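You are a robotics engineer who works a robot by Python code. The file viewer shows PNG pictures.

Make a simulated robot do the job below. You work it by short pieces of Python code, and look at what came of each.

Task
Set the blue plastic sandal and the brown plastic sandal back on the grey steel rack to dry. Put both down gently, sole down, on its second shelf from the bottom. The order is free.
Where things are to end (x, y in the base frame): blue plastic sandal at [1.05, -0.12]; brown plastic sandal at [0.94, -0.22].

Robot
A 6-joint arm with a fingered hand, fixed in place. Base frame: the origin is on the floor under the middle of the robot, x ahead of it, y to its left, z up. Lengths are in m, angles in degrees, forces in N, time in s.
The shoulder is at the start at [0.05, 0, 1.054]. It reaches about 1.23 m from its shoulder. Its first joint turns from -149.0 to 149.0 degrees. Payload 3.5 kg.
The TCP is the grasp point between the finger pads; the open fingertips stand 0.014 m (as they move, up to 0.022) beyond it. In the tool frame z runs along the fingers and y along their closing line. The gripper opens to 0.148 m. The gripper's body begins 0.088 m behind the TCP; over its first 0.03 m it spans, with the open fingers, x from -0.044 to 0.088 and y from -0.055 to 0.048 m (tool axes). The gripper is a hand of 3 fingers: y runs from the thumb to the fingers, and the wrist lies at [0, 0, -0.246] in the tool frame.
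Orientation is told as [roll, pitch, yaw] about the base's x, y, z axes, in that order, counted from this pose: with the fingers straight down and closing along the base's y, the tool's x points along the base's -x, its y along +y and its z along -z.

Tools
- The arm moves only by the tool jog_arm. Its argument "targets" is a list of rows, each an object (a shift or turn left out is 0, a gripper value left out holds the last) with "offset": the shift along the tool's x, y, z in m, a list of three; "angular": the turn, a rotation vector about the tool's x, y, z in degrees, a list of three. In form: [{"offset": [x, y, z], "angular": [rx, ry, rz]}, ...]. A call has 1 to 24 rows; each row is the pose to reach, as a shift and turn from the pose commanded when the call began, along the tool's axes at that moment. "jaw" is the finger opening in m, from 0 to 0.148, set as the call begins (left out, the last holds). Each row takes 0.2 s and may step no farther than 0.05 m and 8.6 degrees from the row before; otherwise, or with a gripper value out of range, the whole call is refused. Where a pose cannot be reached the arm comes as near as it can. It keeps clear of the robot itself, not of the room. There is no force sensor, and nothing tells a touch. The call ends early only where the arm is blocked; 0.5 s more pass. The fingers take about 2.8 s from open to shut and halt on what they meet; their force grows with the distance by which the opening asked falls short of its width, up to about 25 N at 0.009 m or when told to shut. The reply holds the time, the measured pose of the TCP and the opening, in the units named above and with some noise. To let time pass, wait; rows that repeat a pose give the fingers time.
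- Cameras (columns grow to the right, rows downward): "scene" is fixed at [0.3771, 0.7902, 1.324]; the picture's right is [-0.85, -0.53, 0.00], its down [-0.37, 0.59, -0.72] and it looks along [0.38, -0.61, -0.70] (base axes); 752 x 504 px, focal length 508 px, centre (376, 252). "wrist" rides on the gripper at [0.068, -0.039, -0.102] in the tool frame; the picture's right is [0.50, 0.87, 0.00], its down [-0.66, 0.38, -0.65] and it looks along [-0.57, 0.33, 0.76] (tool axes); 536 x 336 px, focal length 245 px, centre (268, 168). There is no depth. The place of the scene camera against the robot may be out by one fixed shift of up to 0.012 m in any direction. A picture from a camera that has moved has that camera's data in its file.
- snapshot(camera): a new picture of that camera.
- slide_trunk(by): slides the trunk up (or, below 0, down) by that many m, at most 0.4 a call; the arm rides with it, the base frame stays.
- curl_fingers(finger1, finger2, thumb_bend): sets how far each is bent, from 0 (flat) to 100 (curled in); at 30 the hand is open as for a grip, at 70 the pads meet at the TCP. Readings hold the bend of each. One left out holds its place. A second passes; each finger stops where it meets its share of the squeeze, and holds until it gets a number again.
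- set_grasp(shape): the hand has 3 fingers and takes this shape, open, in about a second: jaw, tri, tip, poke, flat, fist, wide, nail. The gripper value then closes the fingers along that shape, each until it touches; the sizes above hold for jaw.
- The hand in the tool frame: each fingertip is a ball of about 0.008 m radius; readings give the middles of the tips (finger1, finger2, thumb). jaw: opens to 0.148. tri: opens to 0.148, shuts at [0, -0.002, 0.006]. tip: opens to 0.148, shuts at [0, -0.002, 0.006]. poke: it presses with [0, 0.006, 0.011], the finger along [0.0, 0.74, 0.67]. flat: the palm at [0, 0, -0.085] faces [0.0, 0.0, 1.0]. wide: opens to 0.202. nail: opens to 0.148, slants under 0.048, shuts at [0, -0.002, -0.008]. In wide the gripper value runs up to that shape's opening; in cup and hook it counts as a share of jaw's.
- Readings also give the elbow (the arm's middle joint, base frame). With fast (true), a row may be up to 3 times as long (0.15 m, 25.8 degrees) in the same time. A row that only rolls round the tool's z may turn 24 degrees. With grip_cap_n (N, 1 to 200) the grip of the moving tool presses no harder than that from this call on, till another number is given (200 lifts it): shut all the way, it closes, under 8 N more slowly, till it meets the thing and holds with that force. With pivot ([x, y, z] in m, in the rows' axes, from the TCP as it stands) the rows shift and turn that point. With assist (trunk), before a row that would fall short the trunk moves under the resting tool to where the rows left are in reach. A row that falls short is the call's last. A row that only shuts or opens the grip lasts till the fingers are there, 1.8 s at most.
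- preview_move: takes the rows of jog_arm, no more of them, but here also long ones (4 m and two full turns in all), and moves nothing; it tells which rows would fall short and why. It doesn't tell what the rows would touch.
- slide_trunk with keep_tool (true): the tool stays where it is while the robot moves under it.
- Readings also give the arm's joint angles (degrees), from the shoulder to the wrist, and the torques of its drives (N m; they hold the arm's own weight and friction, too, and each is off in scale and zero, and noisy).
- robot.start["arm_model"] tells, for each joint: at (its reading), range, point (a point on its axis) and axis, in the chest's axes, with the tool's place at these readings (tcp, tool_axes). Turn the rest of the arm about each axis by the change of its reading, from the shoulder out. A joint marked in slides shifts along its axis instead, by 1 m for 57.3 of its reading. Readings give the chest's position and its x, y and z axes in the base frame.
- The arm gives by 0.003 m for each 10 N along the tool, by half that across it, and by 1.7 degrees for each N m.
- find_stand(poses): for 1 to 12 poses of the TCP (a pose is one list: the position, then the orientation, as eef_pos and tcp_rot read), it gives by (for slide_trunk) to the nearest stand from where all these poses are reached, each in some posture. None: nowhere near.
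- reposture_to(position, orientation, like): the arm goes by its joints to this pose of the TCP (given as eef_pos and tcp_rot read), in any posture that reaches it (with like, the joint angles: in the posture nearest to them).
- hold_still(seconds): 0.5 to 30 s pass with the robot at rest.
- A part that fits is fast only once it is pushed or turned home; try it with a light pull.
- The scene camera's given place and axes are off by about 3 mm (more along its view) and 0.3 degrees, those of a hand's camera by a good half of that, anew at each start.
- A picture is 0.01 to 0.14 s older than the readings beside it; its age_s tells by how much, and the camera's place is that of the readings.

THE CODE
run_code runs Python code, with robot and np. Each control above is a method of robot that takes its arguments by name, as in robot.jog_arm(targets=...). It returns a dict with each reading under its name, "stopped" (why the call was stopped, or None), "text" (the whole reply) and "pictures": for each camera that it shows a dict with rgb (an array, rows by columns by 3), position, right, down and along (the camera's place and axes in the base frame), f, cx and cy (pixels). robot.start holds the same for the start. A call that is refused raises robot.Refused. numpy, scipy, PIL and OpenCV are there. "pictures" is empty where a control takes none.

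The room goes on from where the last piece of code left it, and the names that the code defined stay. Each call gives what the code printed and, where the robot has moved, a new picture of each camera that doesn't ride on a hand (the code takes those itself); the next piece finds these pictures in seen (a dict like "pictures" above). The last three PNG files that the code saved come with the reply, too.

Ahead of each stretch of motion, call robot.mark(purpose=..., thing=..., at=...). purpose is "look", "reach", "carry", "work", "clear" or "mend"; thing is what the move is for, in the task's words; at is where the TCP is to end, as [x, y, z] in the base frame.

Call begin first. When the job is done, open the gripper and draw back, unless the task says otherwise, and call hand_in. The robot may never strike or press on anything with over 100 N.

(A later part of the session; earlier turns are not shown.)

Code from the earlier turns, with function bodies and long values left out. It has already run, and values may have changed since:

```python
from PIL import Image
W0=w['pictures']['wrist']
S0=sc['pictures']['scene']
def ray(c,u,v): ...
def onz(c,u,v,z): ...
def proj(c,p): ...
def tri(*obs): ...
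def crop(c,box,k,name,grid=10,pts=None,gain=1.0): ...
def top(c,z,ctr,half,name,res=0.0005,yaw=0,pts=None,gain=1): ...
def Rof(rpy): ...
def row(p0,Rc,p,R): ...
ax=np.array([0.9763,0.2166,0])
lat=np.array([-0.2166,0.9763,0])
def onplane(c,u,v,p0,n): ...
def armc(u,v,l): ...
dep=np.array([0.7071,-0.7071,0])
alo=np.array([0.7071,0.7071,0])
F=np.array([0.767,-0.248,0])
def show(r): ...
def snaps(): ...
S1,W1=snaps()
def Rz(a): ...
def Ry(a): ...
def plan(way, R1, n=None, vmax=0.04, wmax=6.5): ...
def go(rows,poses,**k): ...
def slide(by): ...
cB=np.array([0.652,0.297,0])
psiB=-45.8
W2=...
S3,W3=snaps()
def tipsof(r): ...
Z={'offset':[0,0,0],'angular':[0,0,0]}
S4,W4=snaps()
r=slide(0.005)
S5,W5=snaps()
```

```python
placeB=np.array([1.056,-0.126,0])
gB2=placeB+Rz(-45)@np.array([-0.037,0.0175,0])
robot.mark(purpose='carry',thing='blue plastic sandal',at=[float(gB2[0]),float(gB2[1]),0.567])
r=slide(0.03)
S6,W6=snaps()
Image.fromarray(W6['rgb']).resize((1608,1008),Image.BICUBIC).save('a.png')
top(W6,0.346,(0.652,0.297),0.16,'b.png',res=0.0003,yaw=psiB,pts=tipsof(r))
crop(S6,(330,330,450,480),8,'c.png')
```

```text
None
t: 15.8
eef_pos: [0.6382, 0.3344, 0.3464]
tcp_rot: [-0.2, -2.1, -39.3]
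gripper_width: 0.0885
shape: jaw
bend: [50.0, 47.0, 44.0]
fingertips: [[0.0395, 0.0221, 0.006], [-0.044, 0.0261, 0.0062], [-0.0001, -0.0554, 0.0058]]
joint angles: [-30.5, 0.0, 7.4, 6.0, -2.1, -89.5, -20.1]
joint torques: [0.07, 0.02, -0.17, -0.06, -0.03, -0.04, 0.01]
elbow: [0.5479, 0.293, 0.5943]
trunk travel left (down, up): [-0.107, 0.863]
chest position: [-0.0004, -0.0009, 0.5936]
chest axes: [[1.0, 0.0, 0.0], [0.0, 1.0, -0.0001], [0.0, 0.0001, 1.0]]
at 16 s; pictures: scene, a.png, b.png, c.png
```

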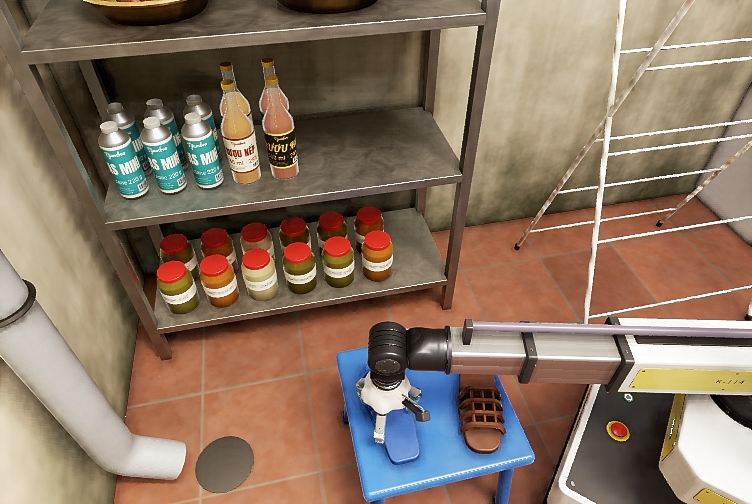

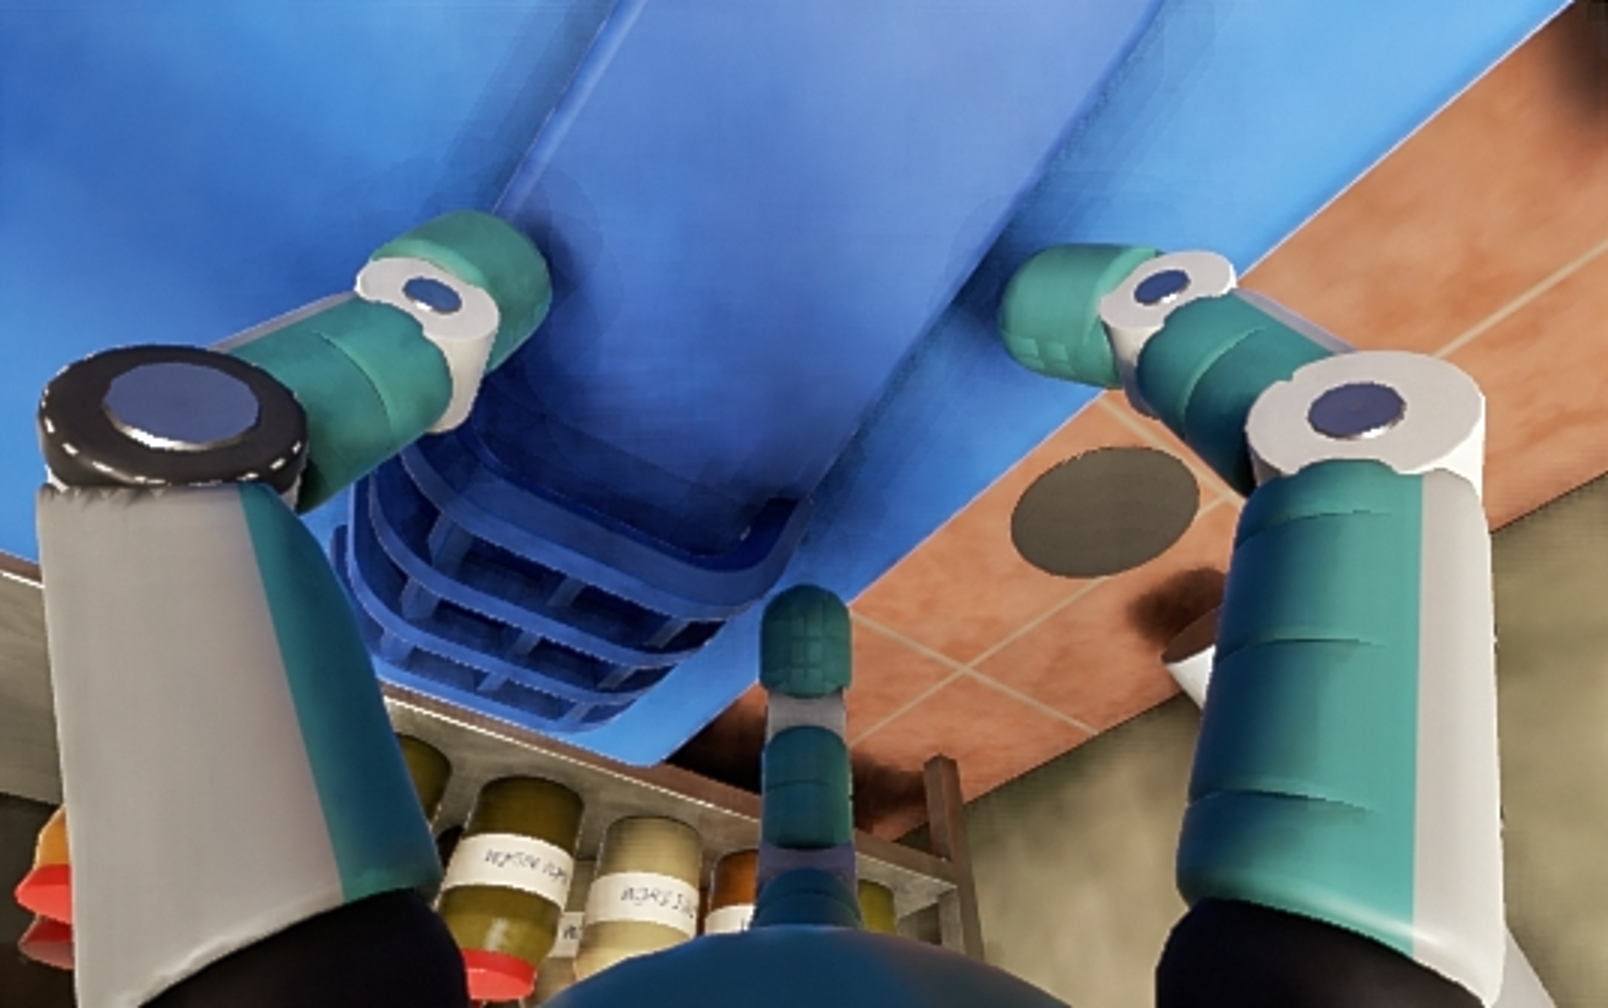

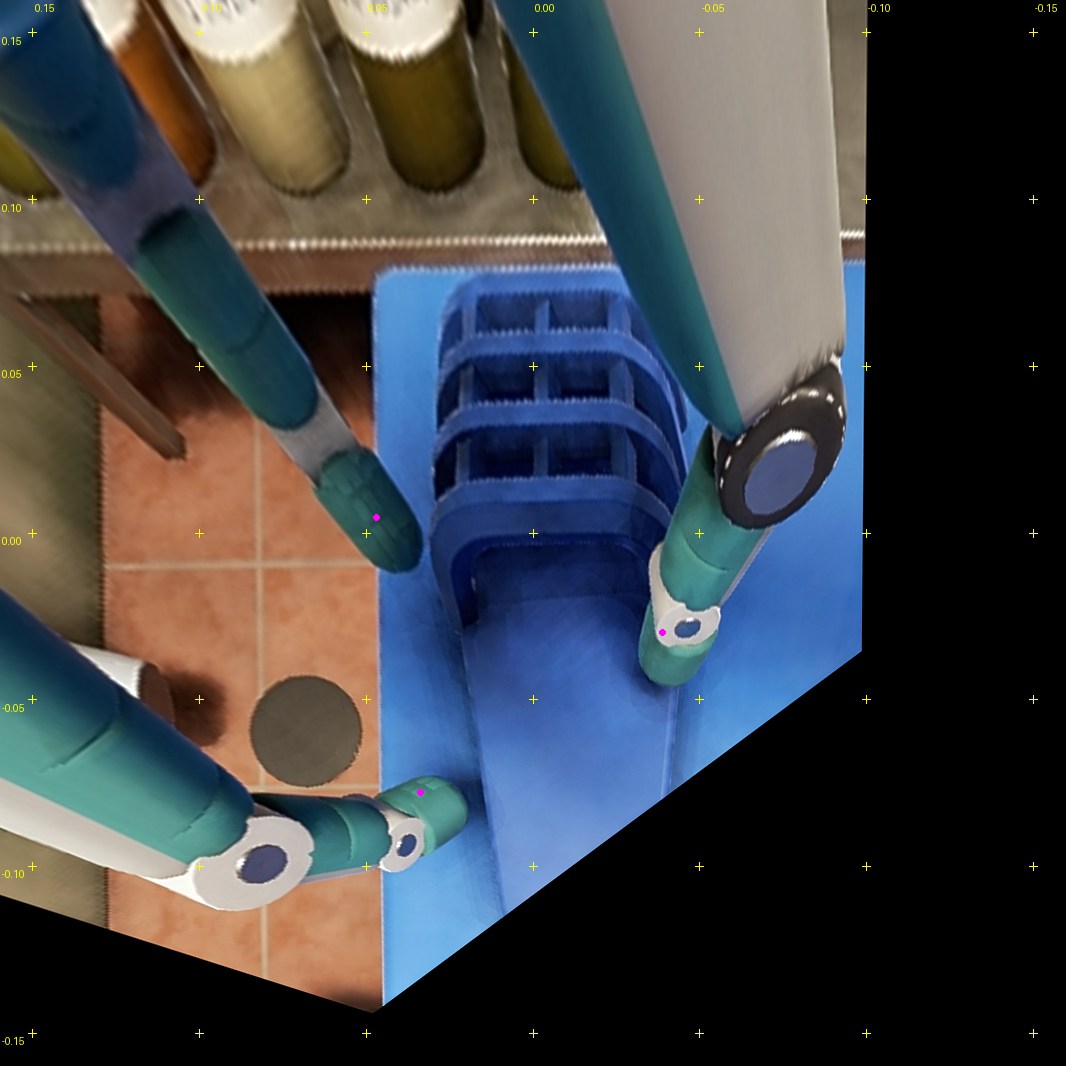

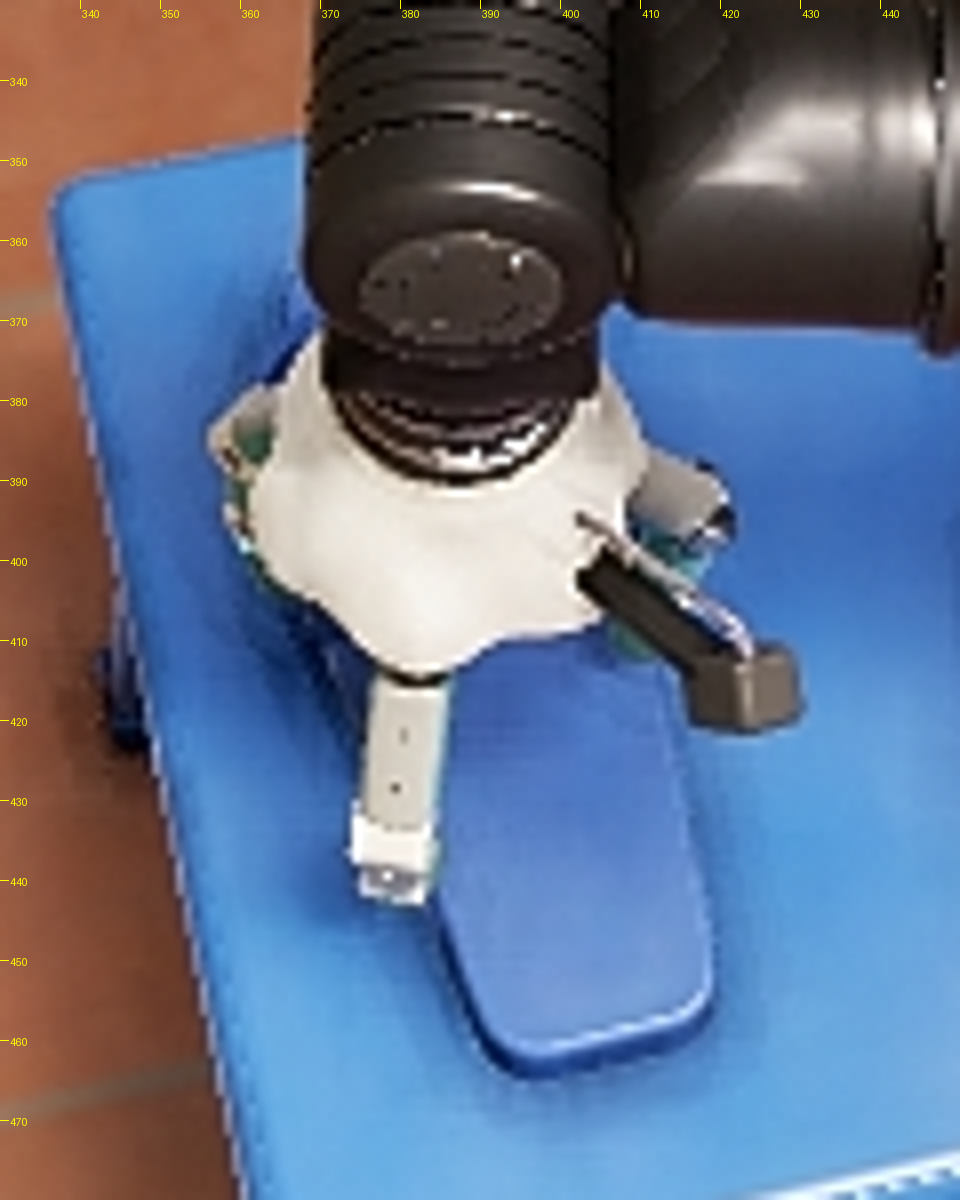

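```python
S7,W7=snaps()
Image.fromarray(W7['rgb']).resize((1608,1008),Image.BICUBIC).save('a.png')
crop(W2,(150,0,345,175),7,'b.png',gain=1.6)
crop(W3,(100,100,300,295),7,'c.png',gain=2.0)
for W in (W2,W3,W4,W5,W6,W7): print(W['position'],W['along'])
```

```text
[0.56   0.3511 0.5485] [ 0.665  -0.1291 -0.7355]
[0.5593 0.3499 0.4182] [ 0.6643 -0.1262 -0.7367]
[0.5594 0.3499 0.4183] [ 0.6642 -0.1261 -0.7368]
[0.5587 0.3499 0.417 ] [ 0.6636 -0.1255 -0.7374]
[0.5578 0.35   0.4462] [ 0.6639 -0.1262 -0.7371]
[0.5578 0.35   0.4462] [ 0.6638 -0.1262 -0.7372]
at 18 s; pictures: a.png, b.png, c.png
```

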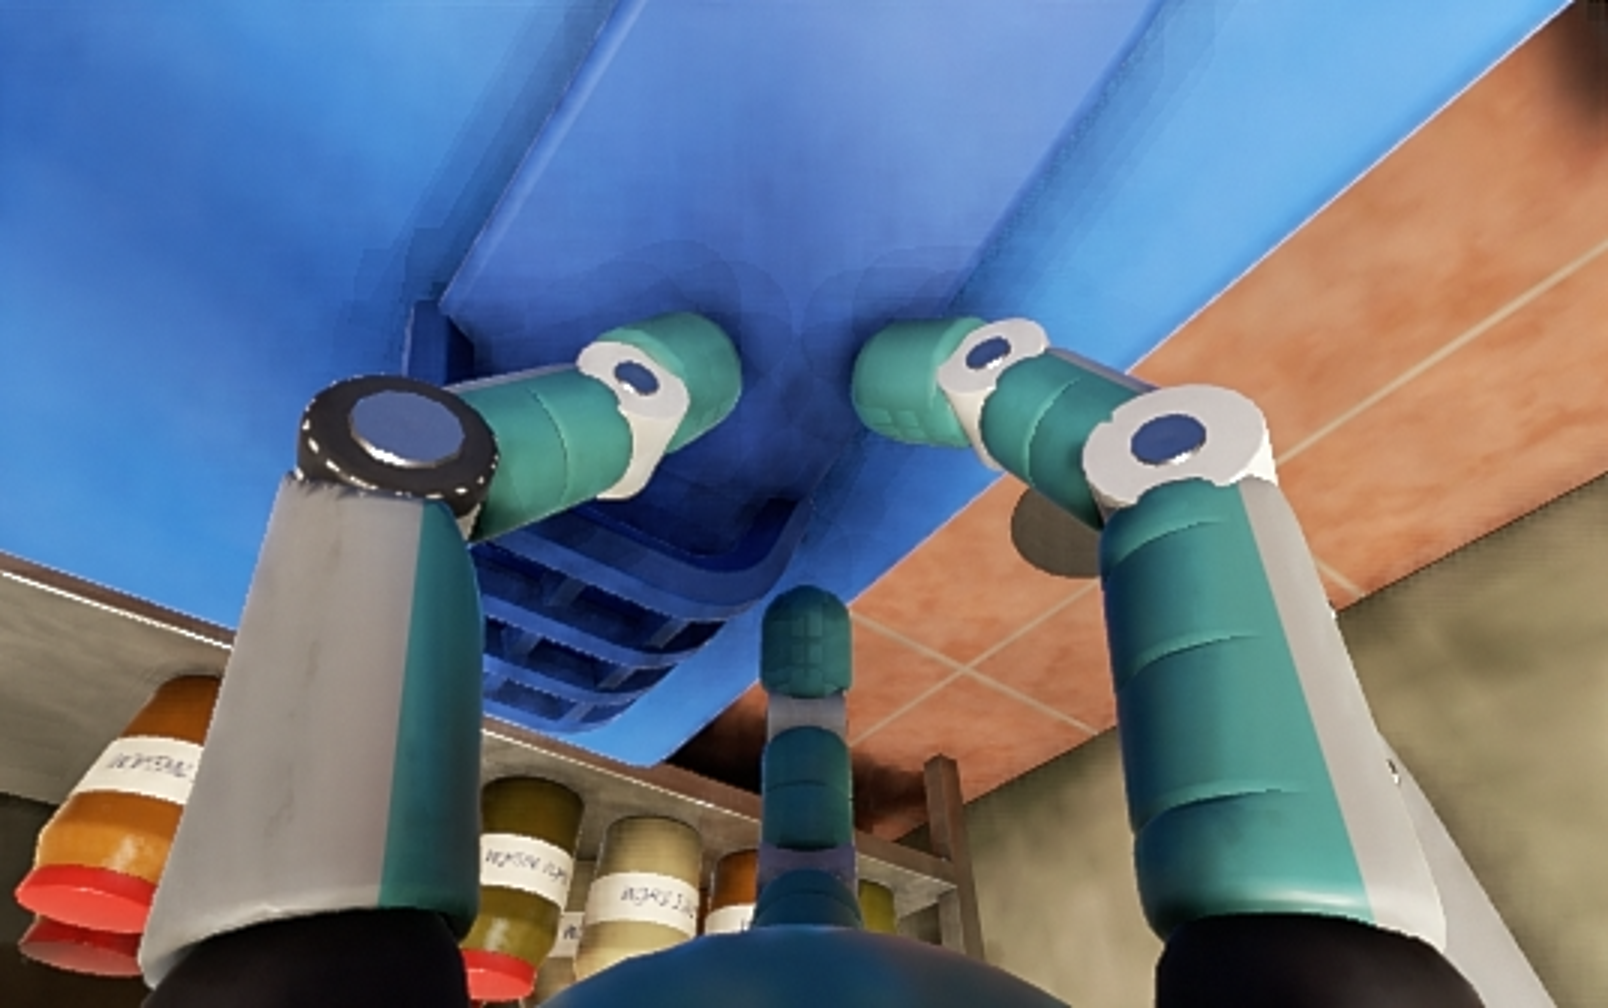

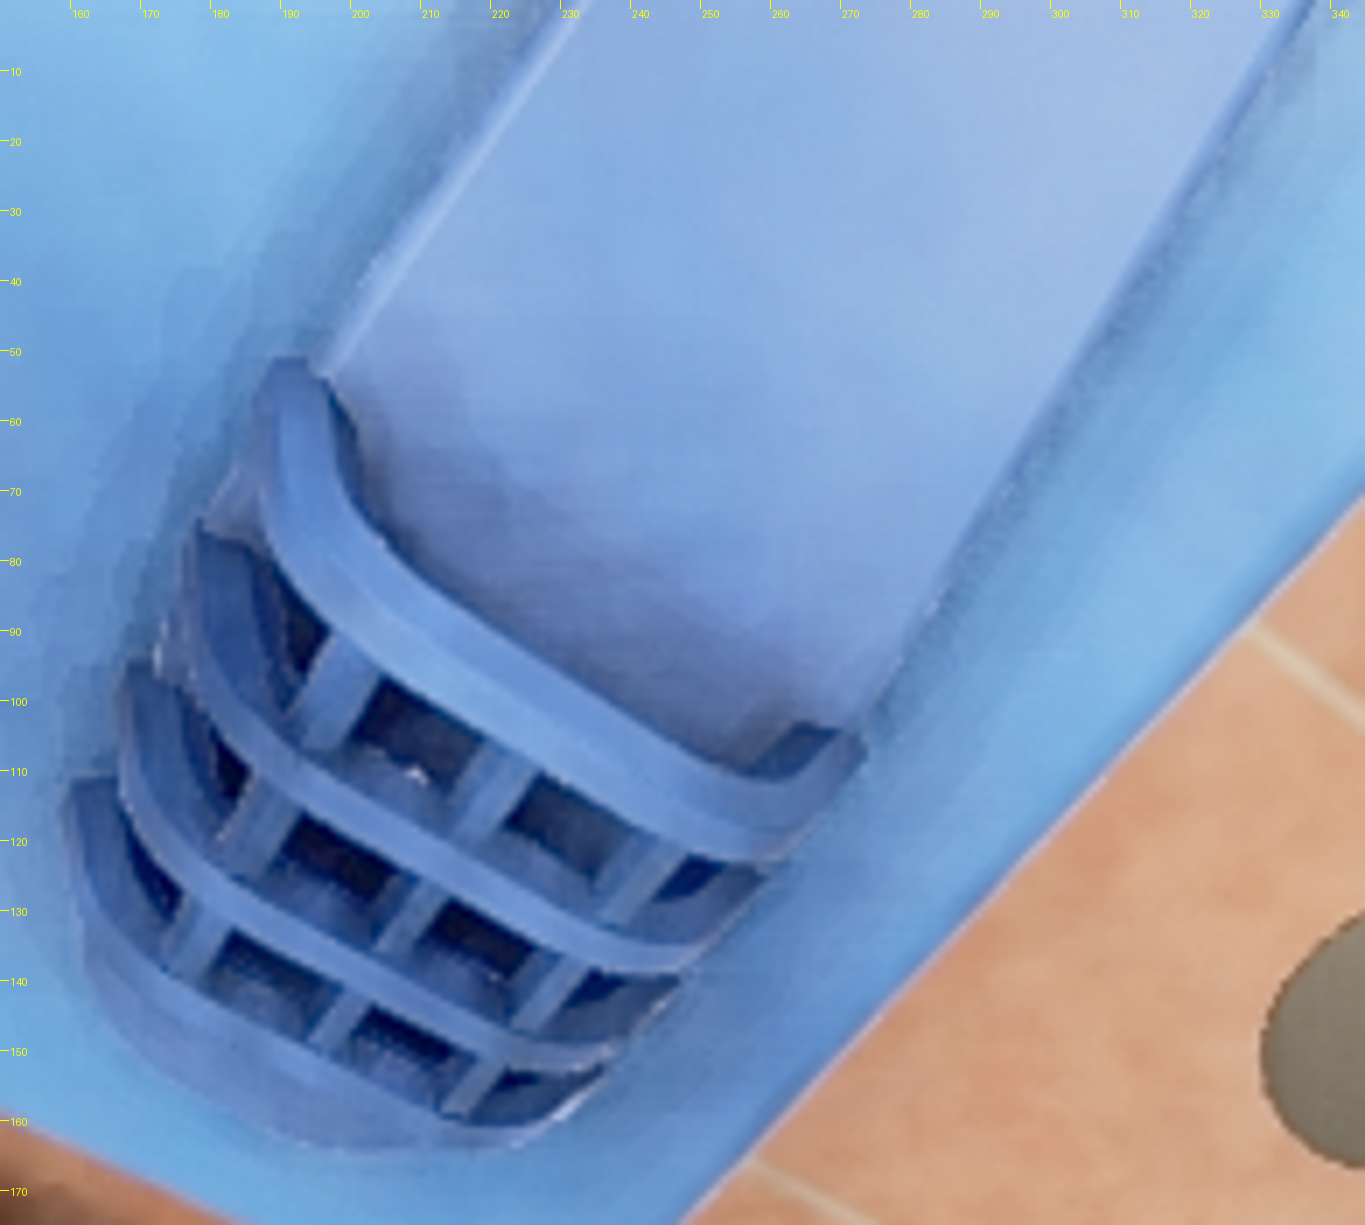

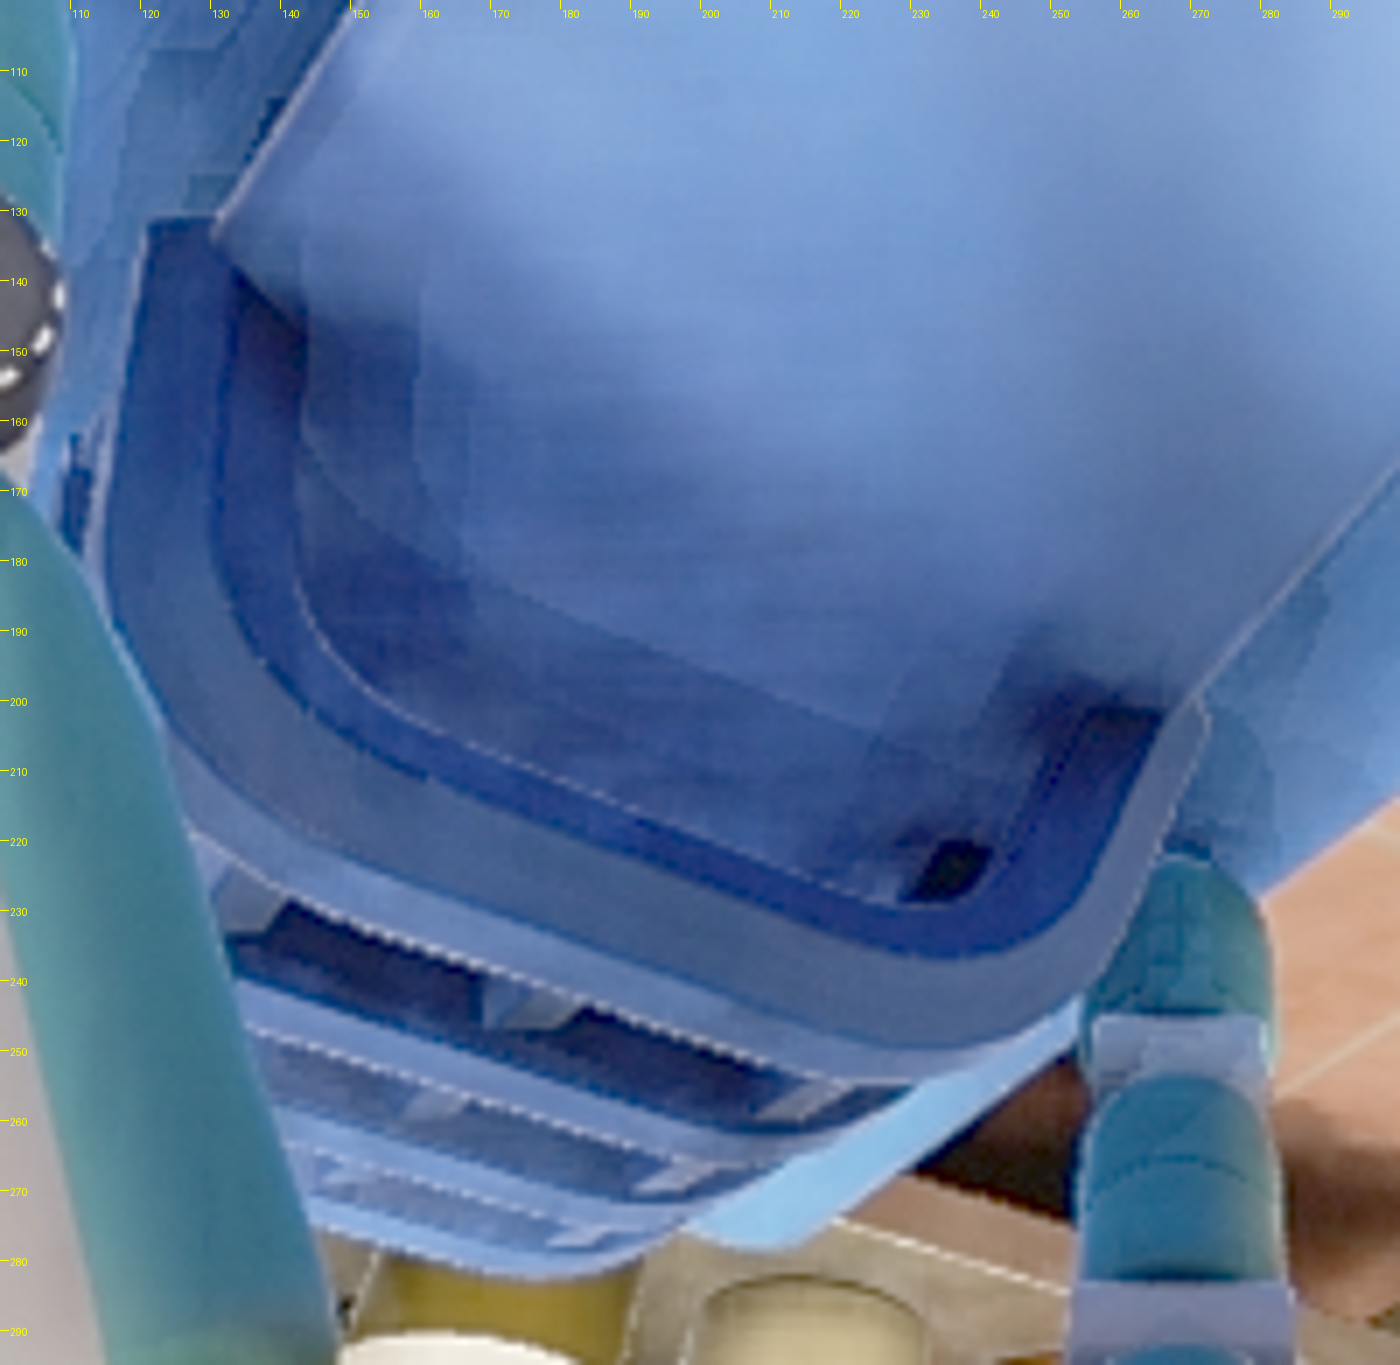

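```python
def sB(p): return np.round(Rz(-psiB)@(p-cB),4)
for n,a,b in [('b4 R low outer',(188.3,51.5),(121,131.5)),('b4 L inner front at sole',(263.3,103),(255.5,200.5)),('b4 L inner rear at sole',(269.5,104),(266,201.5)),('b4 L outer low',(273.7,106.5),(273,202.5)),('b4 R inner front at sole',(200.8,61),(143.5,148)),('rib c',(224.5,108),(176,243))]:
    p,e=tri((W2,*a),(W3,*b)); print(n,sB(p),e)
p,e=tri((W2,188.3,51.5),(W3,121,131.5),(W1,373.7,129)); print('with W1',sB(p),e)
# the sole's side in W1: near edge on the plane through the side wall
for (u,v) in [(400,122.3),(400,131.5),(400,133)]:
    p=onplane(W1,u,v,cB+Rz(psiB)@np.array([0,-0.0405,0]),Rz(psiB)@np.array([0,1,0])); print('side',sB(p))
ims=[top(c,0.315,(0.652,0.297),0.15,None,res=0.0004,yaw=psiB).crop((175,0,575,750)) for c in (S0,S7,W3,W7)]
im=Image.new('RGB',(1600,750))
for i,a in enumerate(ims): im.paste(a,(400*i,0))
im.save('c.png')
crop(W7,(100,70,300,255),7,'b.png',gain=2.0)
```

```text
b4 R low outer [ 0.0025 -0.049   0.3131] [array([-1. , -0.9]), array([2. , 1.3])]
b4 L inner front at sole [0.0028 0.0358 0.315 ] [array([-0.5, -0. ]), array([0.8, 0.1])]
b4 L inner rear at sole [-0.0001  0.042   0.3146] [array([-0.3,  0. ]), array([0.5, 0. ])]
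b4 L outer low [0.0008 0.0483 0.3116] [array([-0.2,  0. ]), array([0.3, 0. ])]
b4 R inner front at sole [ 0.0014 -0.0359  0.3177] [array([-1. , -0.8]), array([1.9, 1. ])]
rib c [ 0.0077 -0.0016  0.3577] [array([-2.2, -0.9]), array([4.3, 1.1])]
with W1 [ 0.0013 -0.0492  0.3142] [array([-1. , -1.8]), array([1.3, 0.8]), array([-0.6,  0.8])]
side [-0.0341 -0.0405  0.2985]
side [-0.0275 -0.0405  0.3157]
side [-0.0264 -0.0405  0.3184]
at 18 s; pictures: c.png, b.png
```

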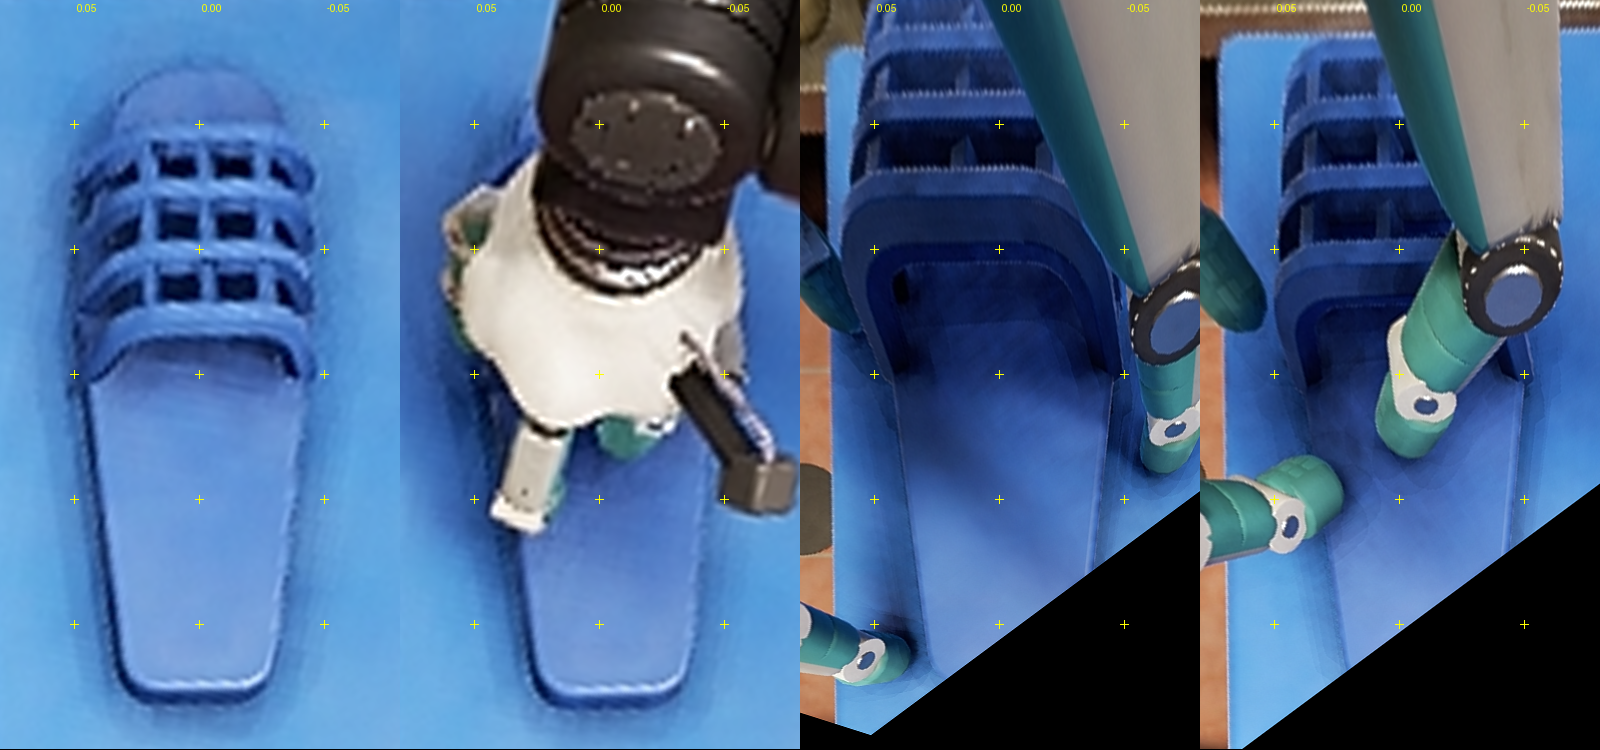

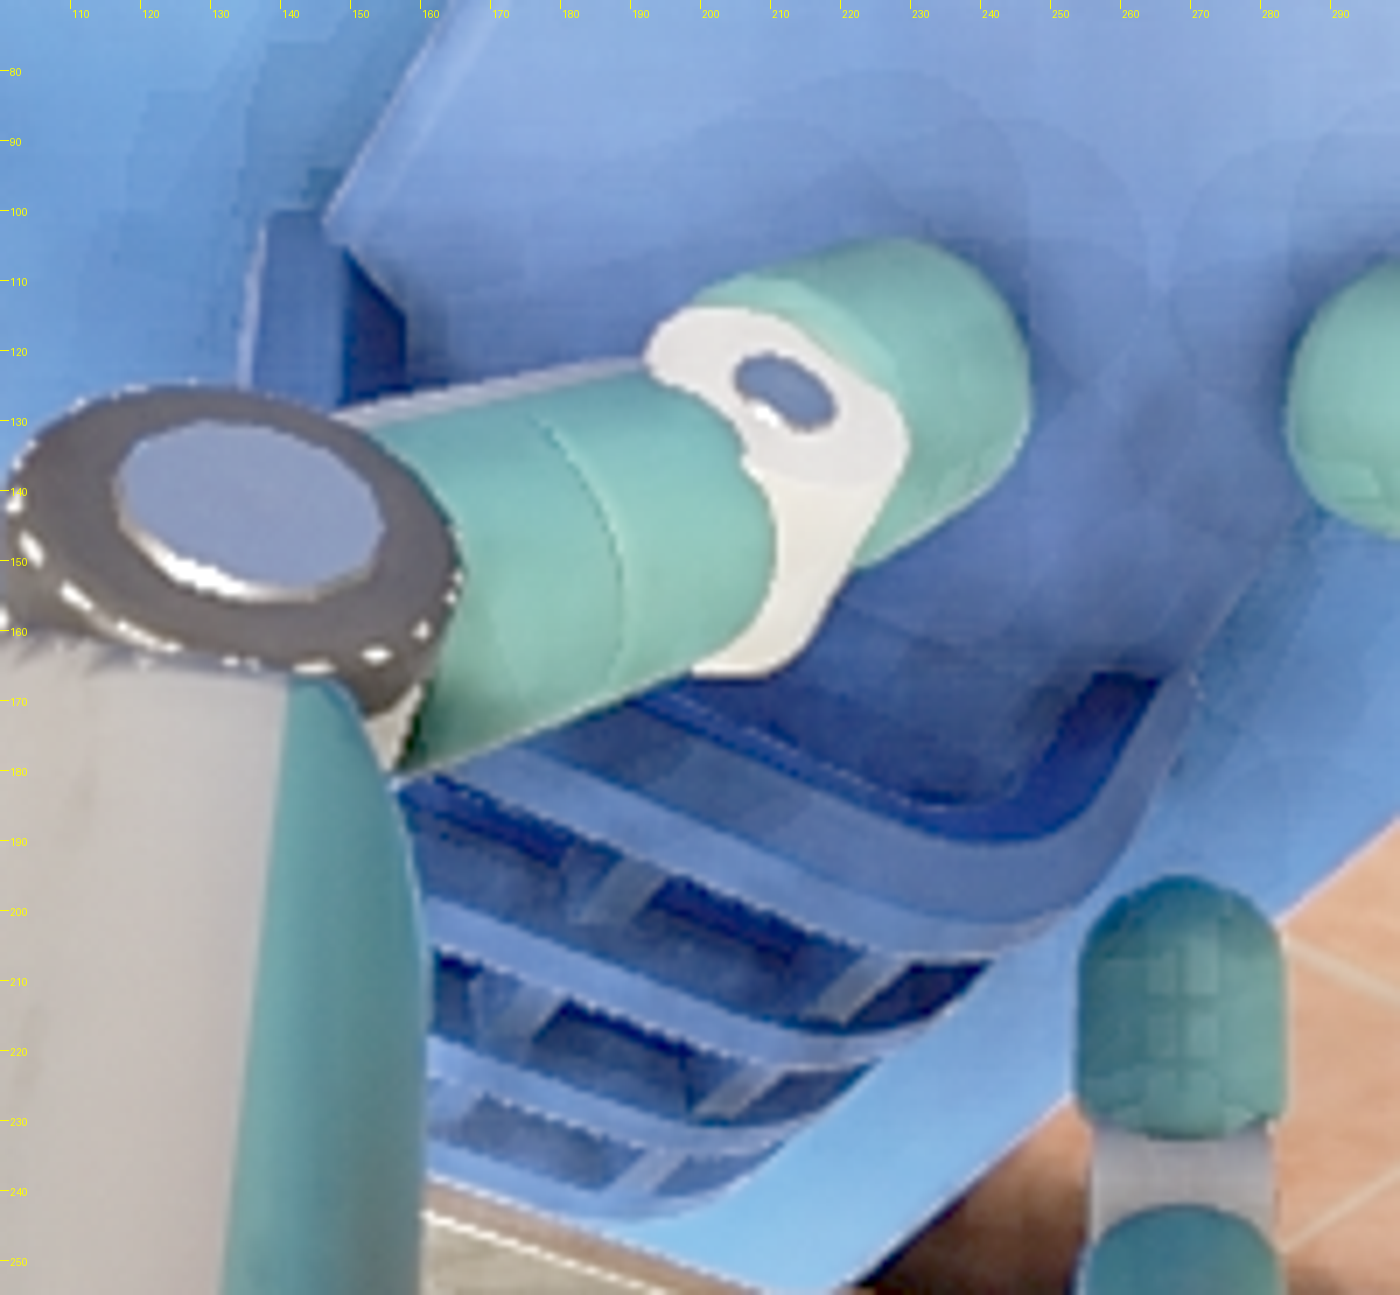

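```python
S8,W8=snaps()
Image.fromarray(W8['rgb']).resize((1072,672),Image.BICUBIC).save('a.png')
# band tops, from the side view W1 and the rear view W2 (centre rib crossings)
for n,a,b,c0 in [('b1',(313,188.5),(194,148.5),(290.3,77)),('b2',(332.5,187),(202.5,137),(301,75)),('b3',(356,185),(212.5,123.5),(312,73)),('b4',(380.5,182.5),(224.5,104),(323.5,71))]:
    p,e=tri((W1,*a),(W2,*b),(W0,*c0)); print(n,sB(p),e)
def rk(p): return np.round([(p-F)@alo,(p-F)@dep,p[2]],4)
crop(S8,(200,40,330,200),7,'b.png',gain=1.3)
top(S8,0.55,(1.05,-0.12),0.3,'c.png',res=0.0006,yaw=-45,gain=1.4,pts=[(1.05,-.12),(.94,-.22)])
for u,v in [(285,178.5),(271.5,170),(298.5,168)]: print(rk(onz(S8,u,v,0.55)))
print(rk(np.array([1.05,-.12,0])),rk(np.array([.94,-.22,0])))
for c in ([1.05,-0.12],[1.056,-0.126],[1.058,-0.132]):
    g=np.r_[c,0]+Rz(135)@np.array([0.043,-0.015,0]); print(c,g,np.hypot(g[0]-.05,g[1]))
```

```text
b1 [ 0.0798 -0.0004  0.3404] [array([-1. , -0.1]), array([-0.7, -0.6]), array([0.5, 0.4])]
b2 [ 0.0563 -0.0007  0.3446] [array([-0.2,  0.4]), array([-0.7, -1.2]), array([-0. ,  0.5])]
b3 [ 0.0313 -0.0013  0.3496] [array([-1. ,  1.3]), array([-0.8, -2.4]), array([0.1, 0.3])]
b4 [ 0.0055 -0.0017  0.3526] [array([-1.3,  1.4]), array([-0.2, -1.7]), array([ 0.2, -0.2])]
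[0.4471 0.0831 0.55  ]
[0.4779 0.1287 0.55  ]
[0.4078 0.1219 0.55  ]
[0.2906 0.1096 0.    ] [0.1421 0.1025 0.    ]
[1.05, -0.12] [ 1.0302 -0.079   0.    ] 0.9833784082739647
[1.056, -0.126] [ 1.0362 -0.085   0.    ] 0.9898562318141216
[1.058, -0.132] [ 1.0382 -0.091   0.    ] 0.9923809839885351
at 20 s; pictures: a.png, b.png, c.png
```

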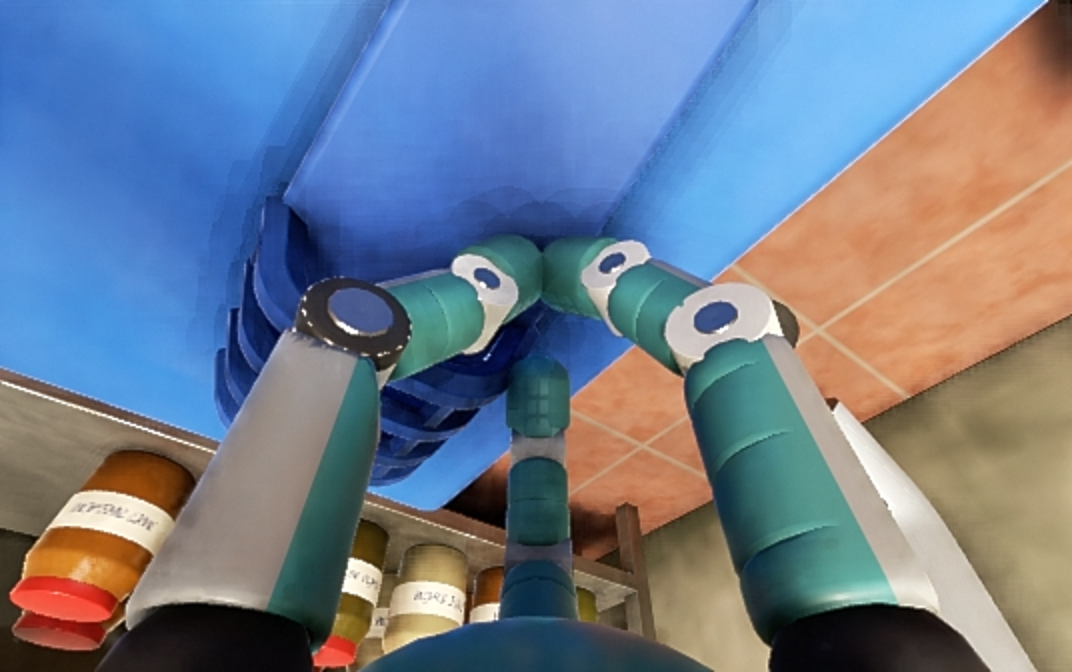

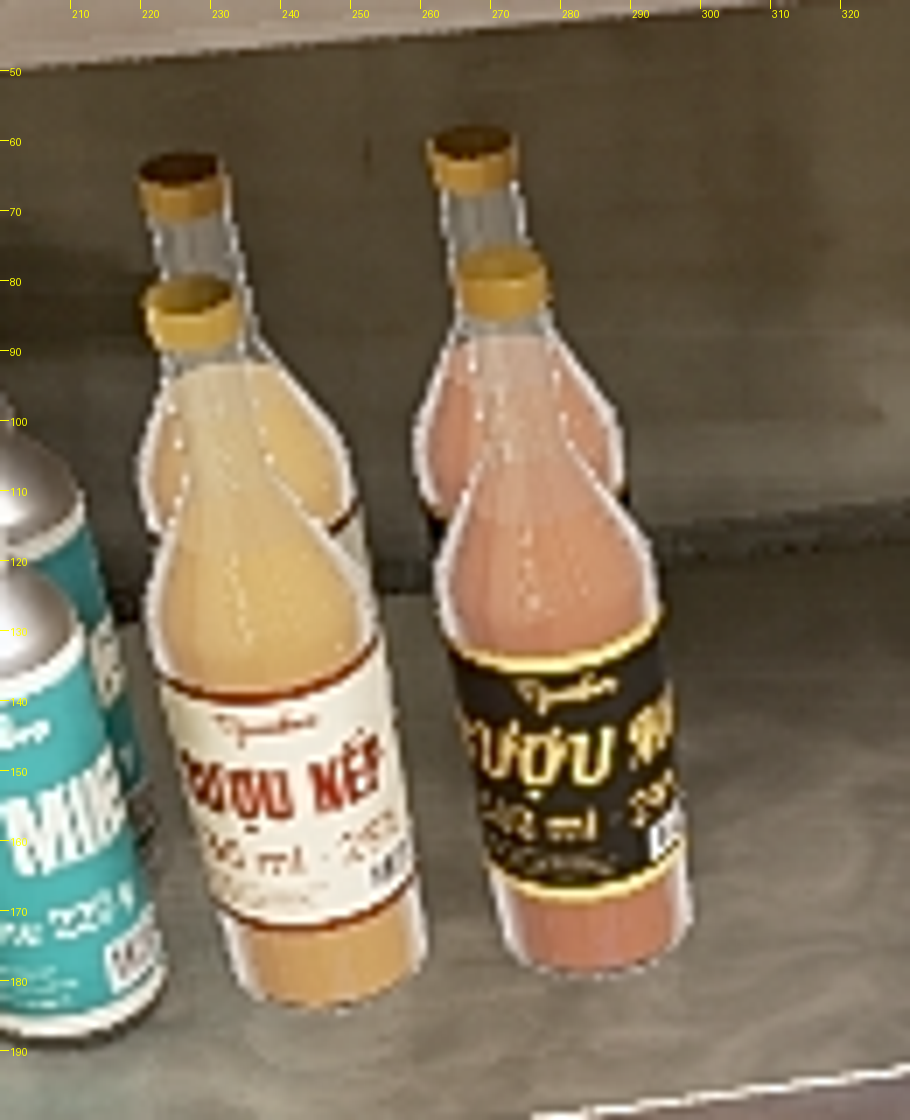

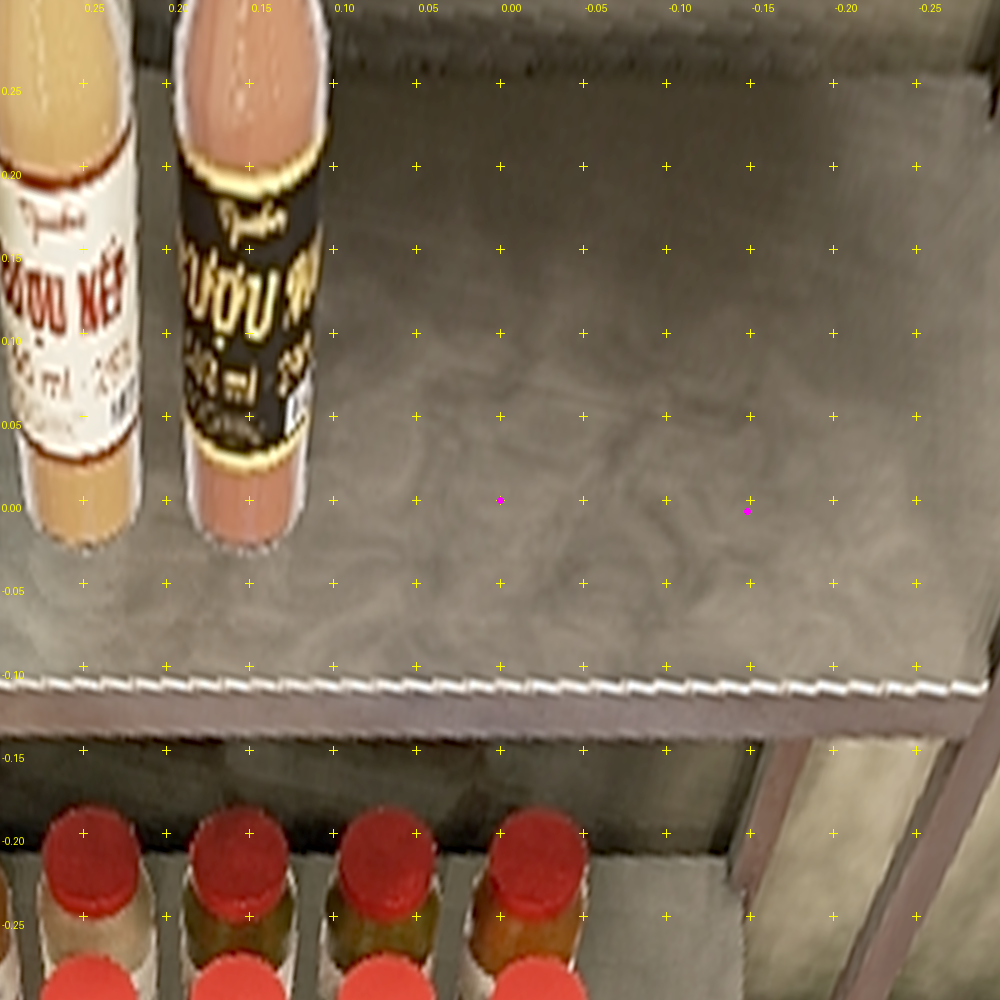

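```python
robot.mark(purpose='mend',thing='blue plastic sandal',at=[0.66,0.245,0.334])
r=robot.jog_arm(targets=[Z],jaw=0.148); print(r['gripper_width'],r['fingertips'])
r=slide(0.04)
S9,W9=snaps()
Image.fromarray(W9['rgb']).resize((1608,1008),Image.BICUBIC).save('a.png')
ims=[top(c,0.316,(0.652,0.297),0.16,None,res=0.0003,yaw=psiB).crop((233,0,933,1066)) for c in (S9,W9)]
im=Image.new('RGB',(1400,1066))
for i,a in enumerate(ims): im.paste(a,(700*i,0))
im.save('c.png')
Wr1=np.array([0.6155,0.1253,0.6941])
for (u,v),l in [((538.5,224),0.008),((539.5,217),-0.008),((533,244.5),0.008)]:
    p=onplane(S1,u,v,Wr1+lat*l,lat)-Wr1; print('bracket',np.round([p@ax,l,p[2]],4))
```

```text
0.1478 [[0.0719, 0.0416, 0.0063], [-0.0709, 0.0408, 0.0056], [-0.0001, -0.0821, 0.0056]]
None
t: 23.8
eef_pos: [0.6377, 0.334, 0.3862]
tcp_rot: [-0.2, -2.1, -39.3]
gripper_width: 0.1478
shape: jaw
bend: [30.0, 30.0, 30.0]
fingertips: [[0.0719, 0.0416, 0.0063], [-0.0709, 0.0408, 0.0056], [-0.0001, -0.0821, 0.0056]]
joint angles: [-30.5, 0.0, 7.4, 6.0, -2.1, -89.5, -20.1]
joint torques: [-0.02, 0.02, -0.39, 0.11, -0.04, -0.02, 0.01]
elbow: [0.5446, 0.291, 0.6318]
trunk travel left (down, up): [-0.147, 0.823]
chest position: [0.0006, 0.0002, 0.6328]
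chest axes: [[1.0, 0.0, 0.0], [0.0, 1.0, -0.0001], [0.0, 0.0001, 1.0]]
bracket [-0.1298  0.008   0.074 ]
bracket [-0.1291 -0.008   0.0763]
bracket [-0.1307  0.008   0.0274]
at 24 s; pictures: scene, a.png, c.png
```

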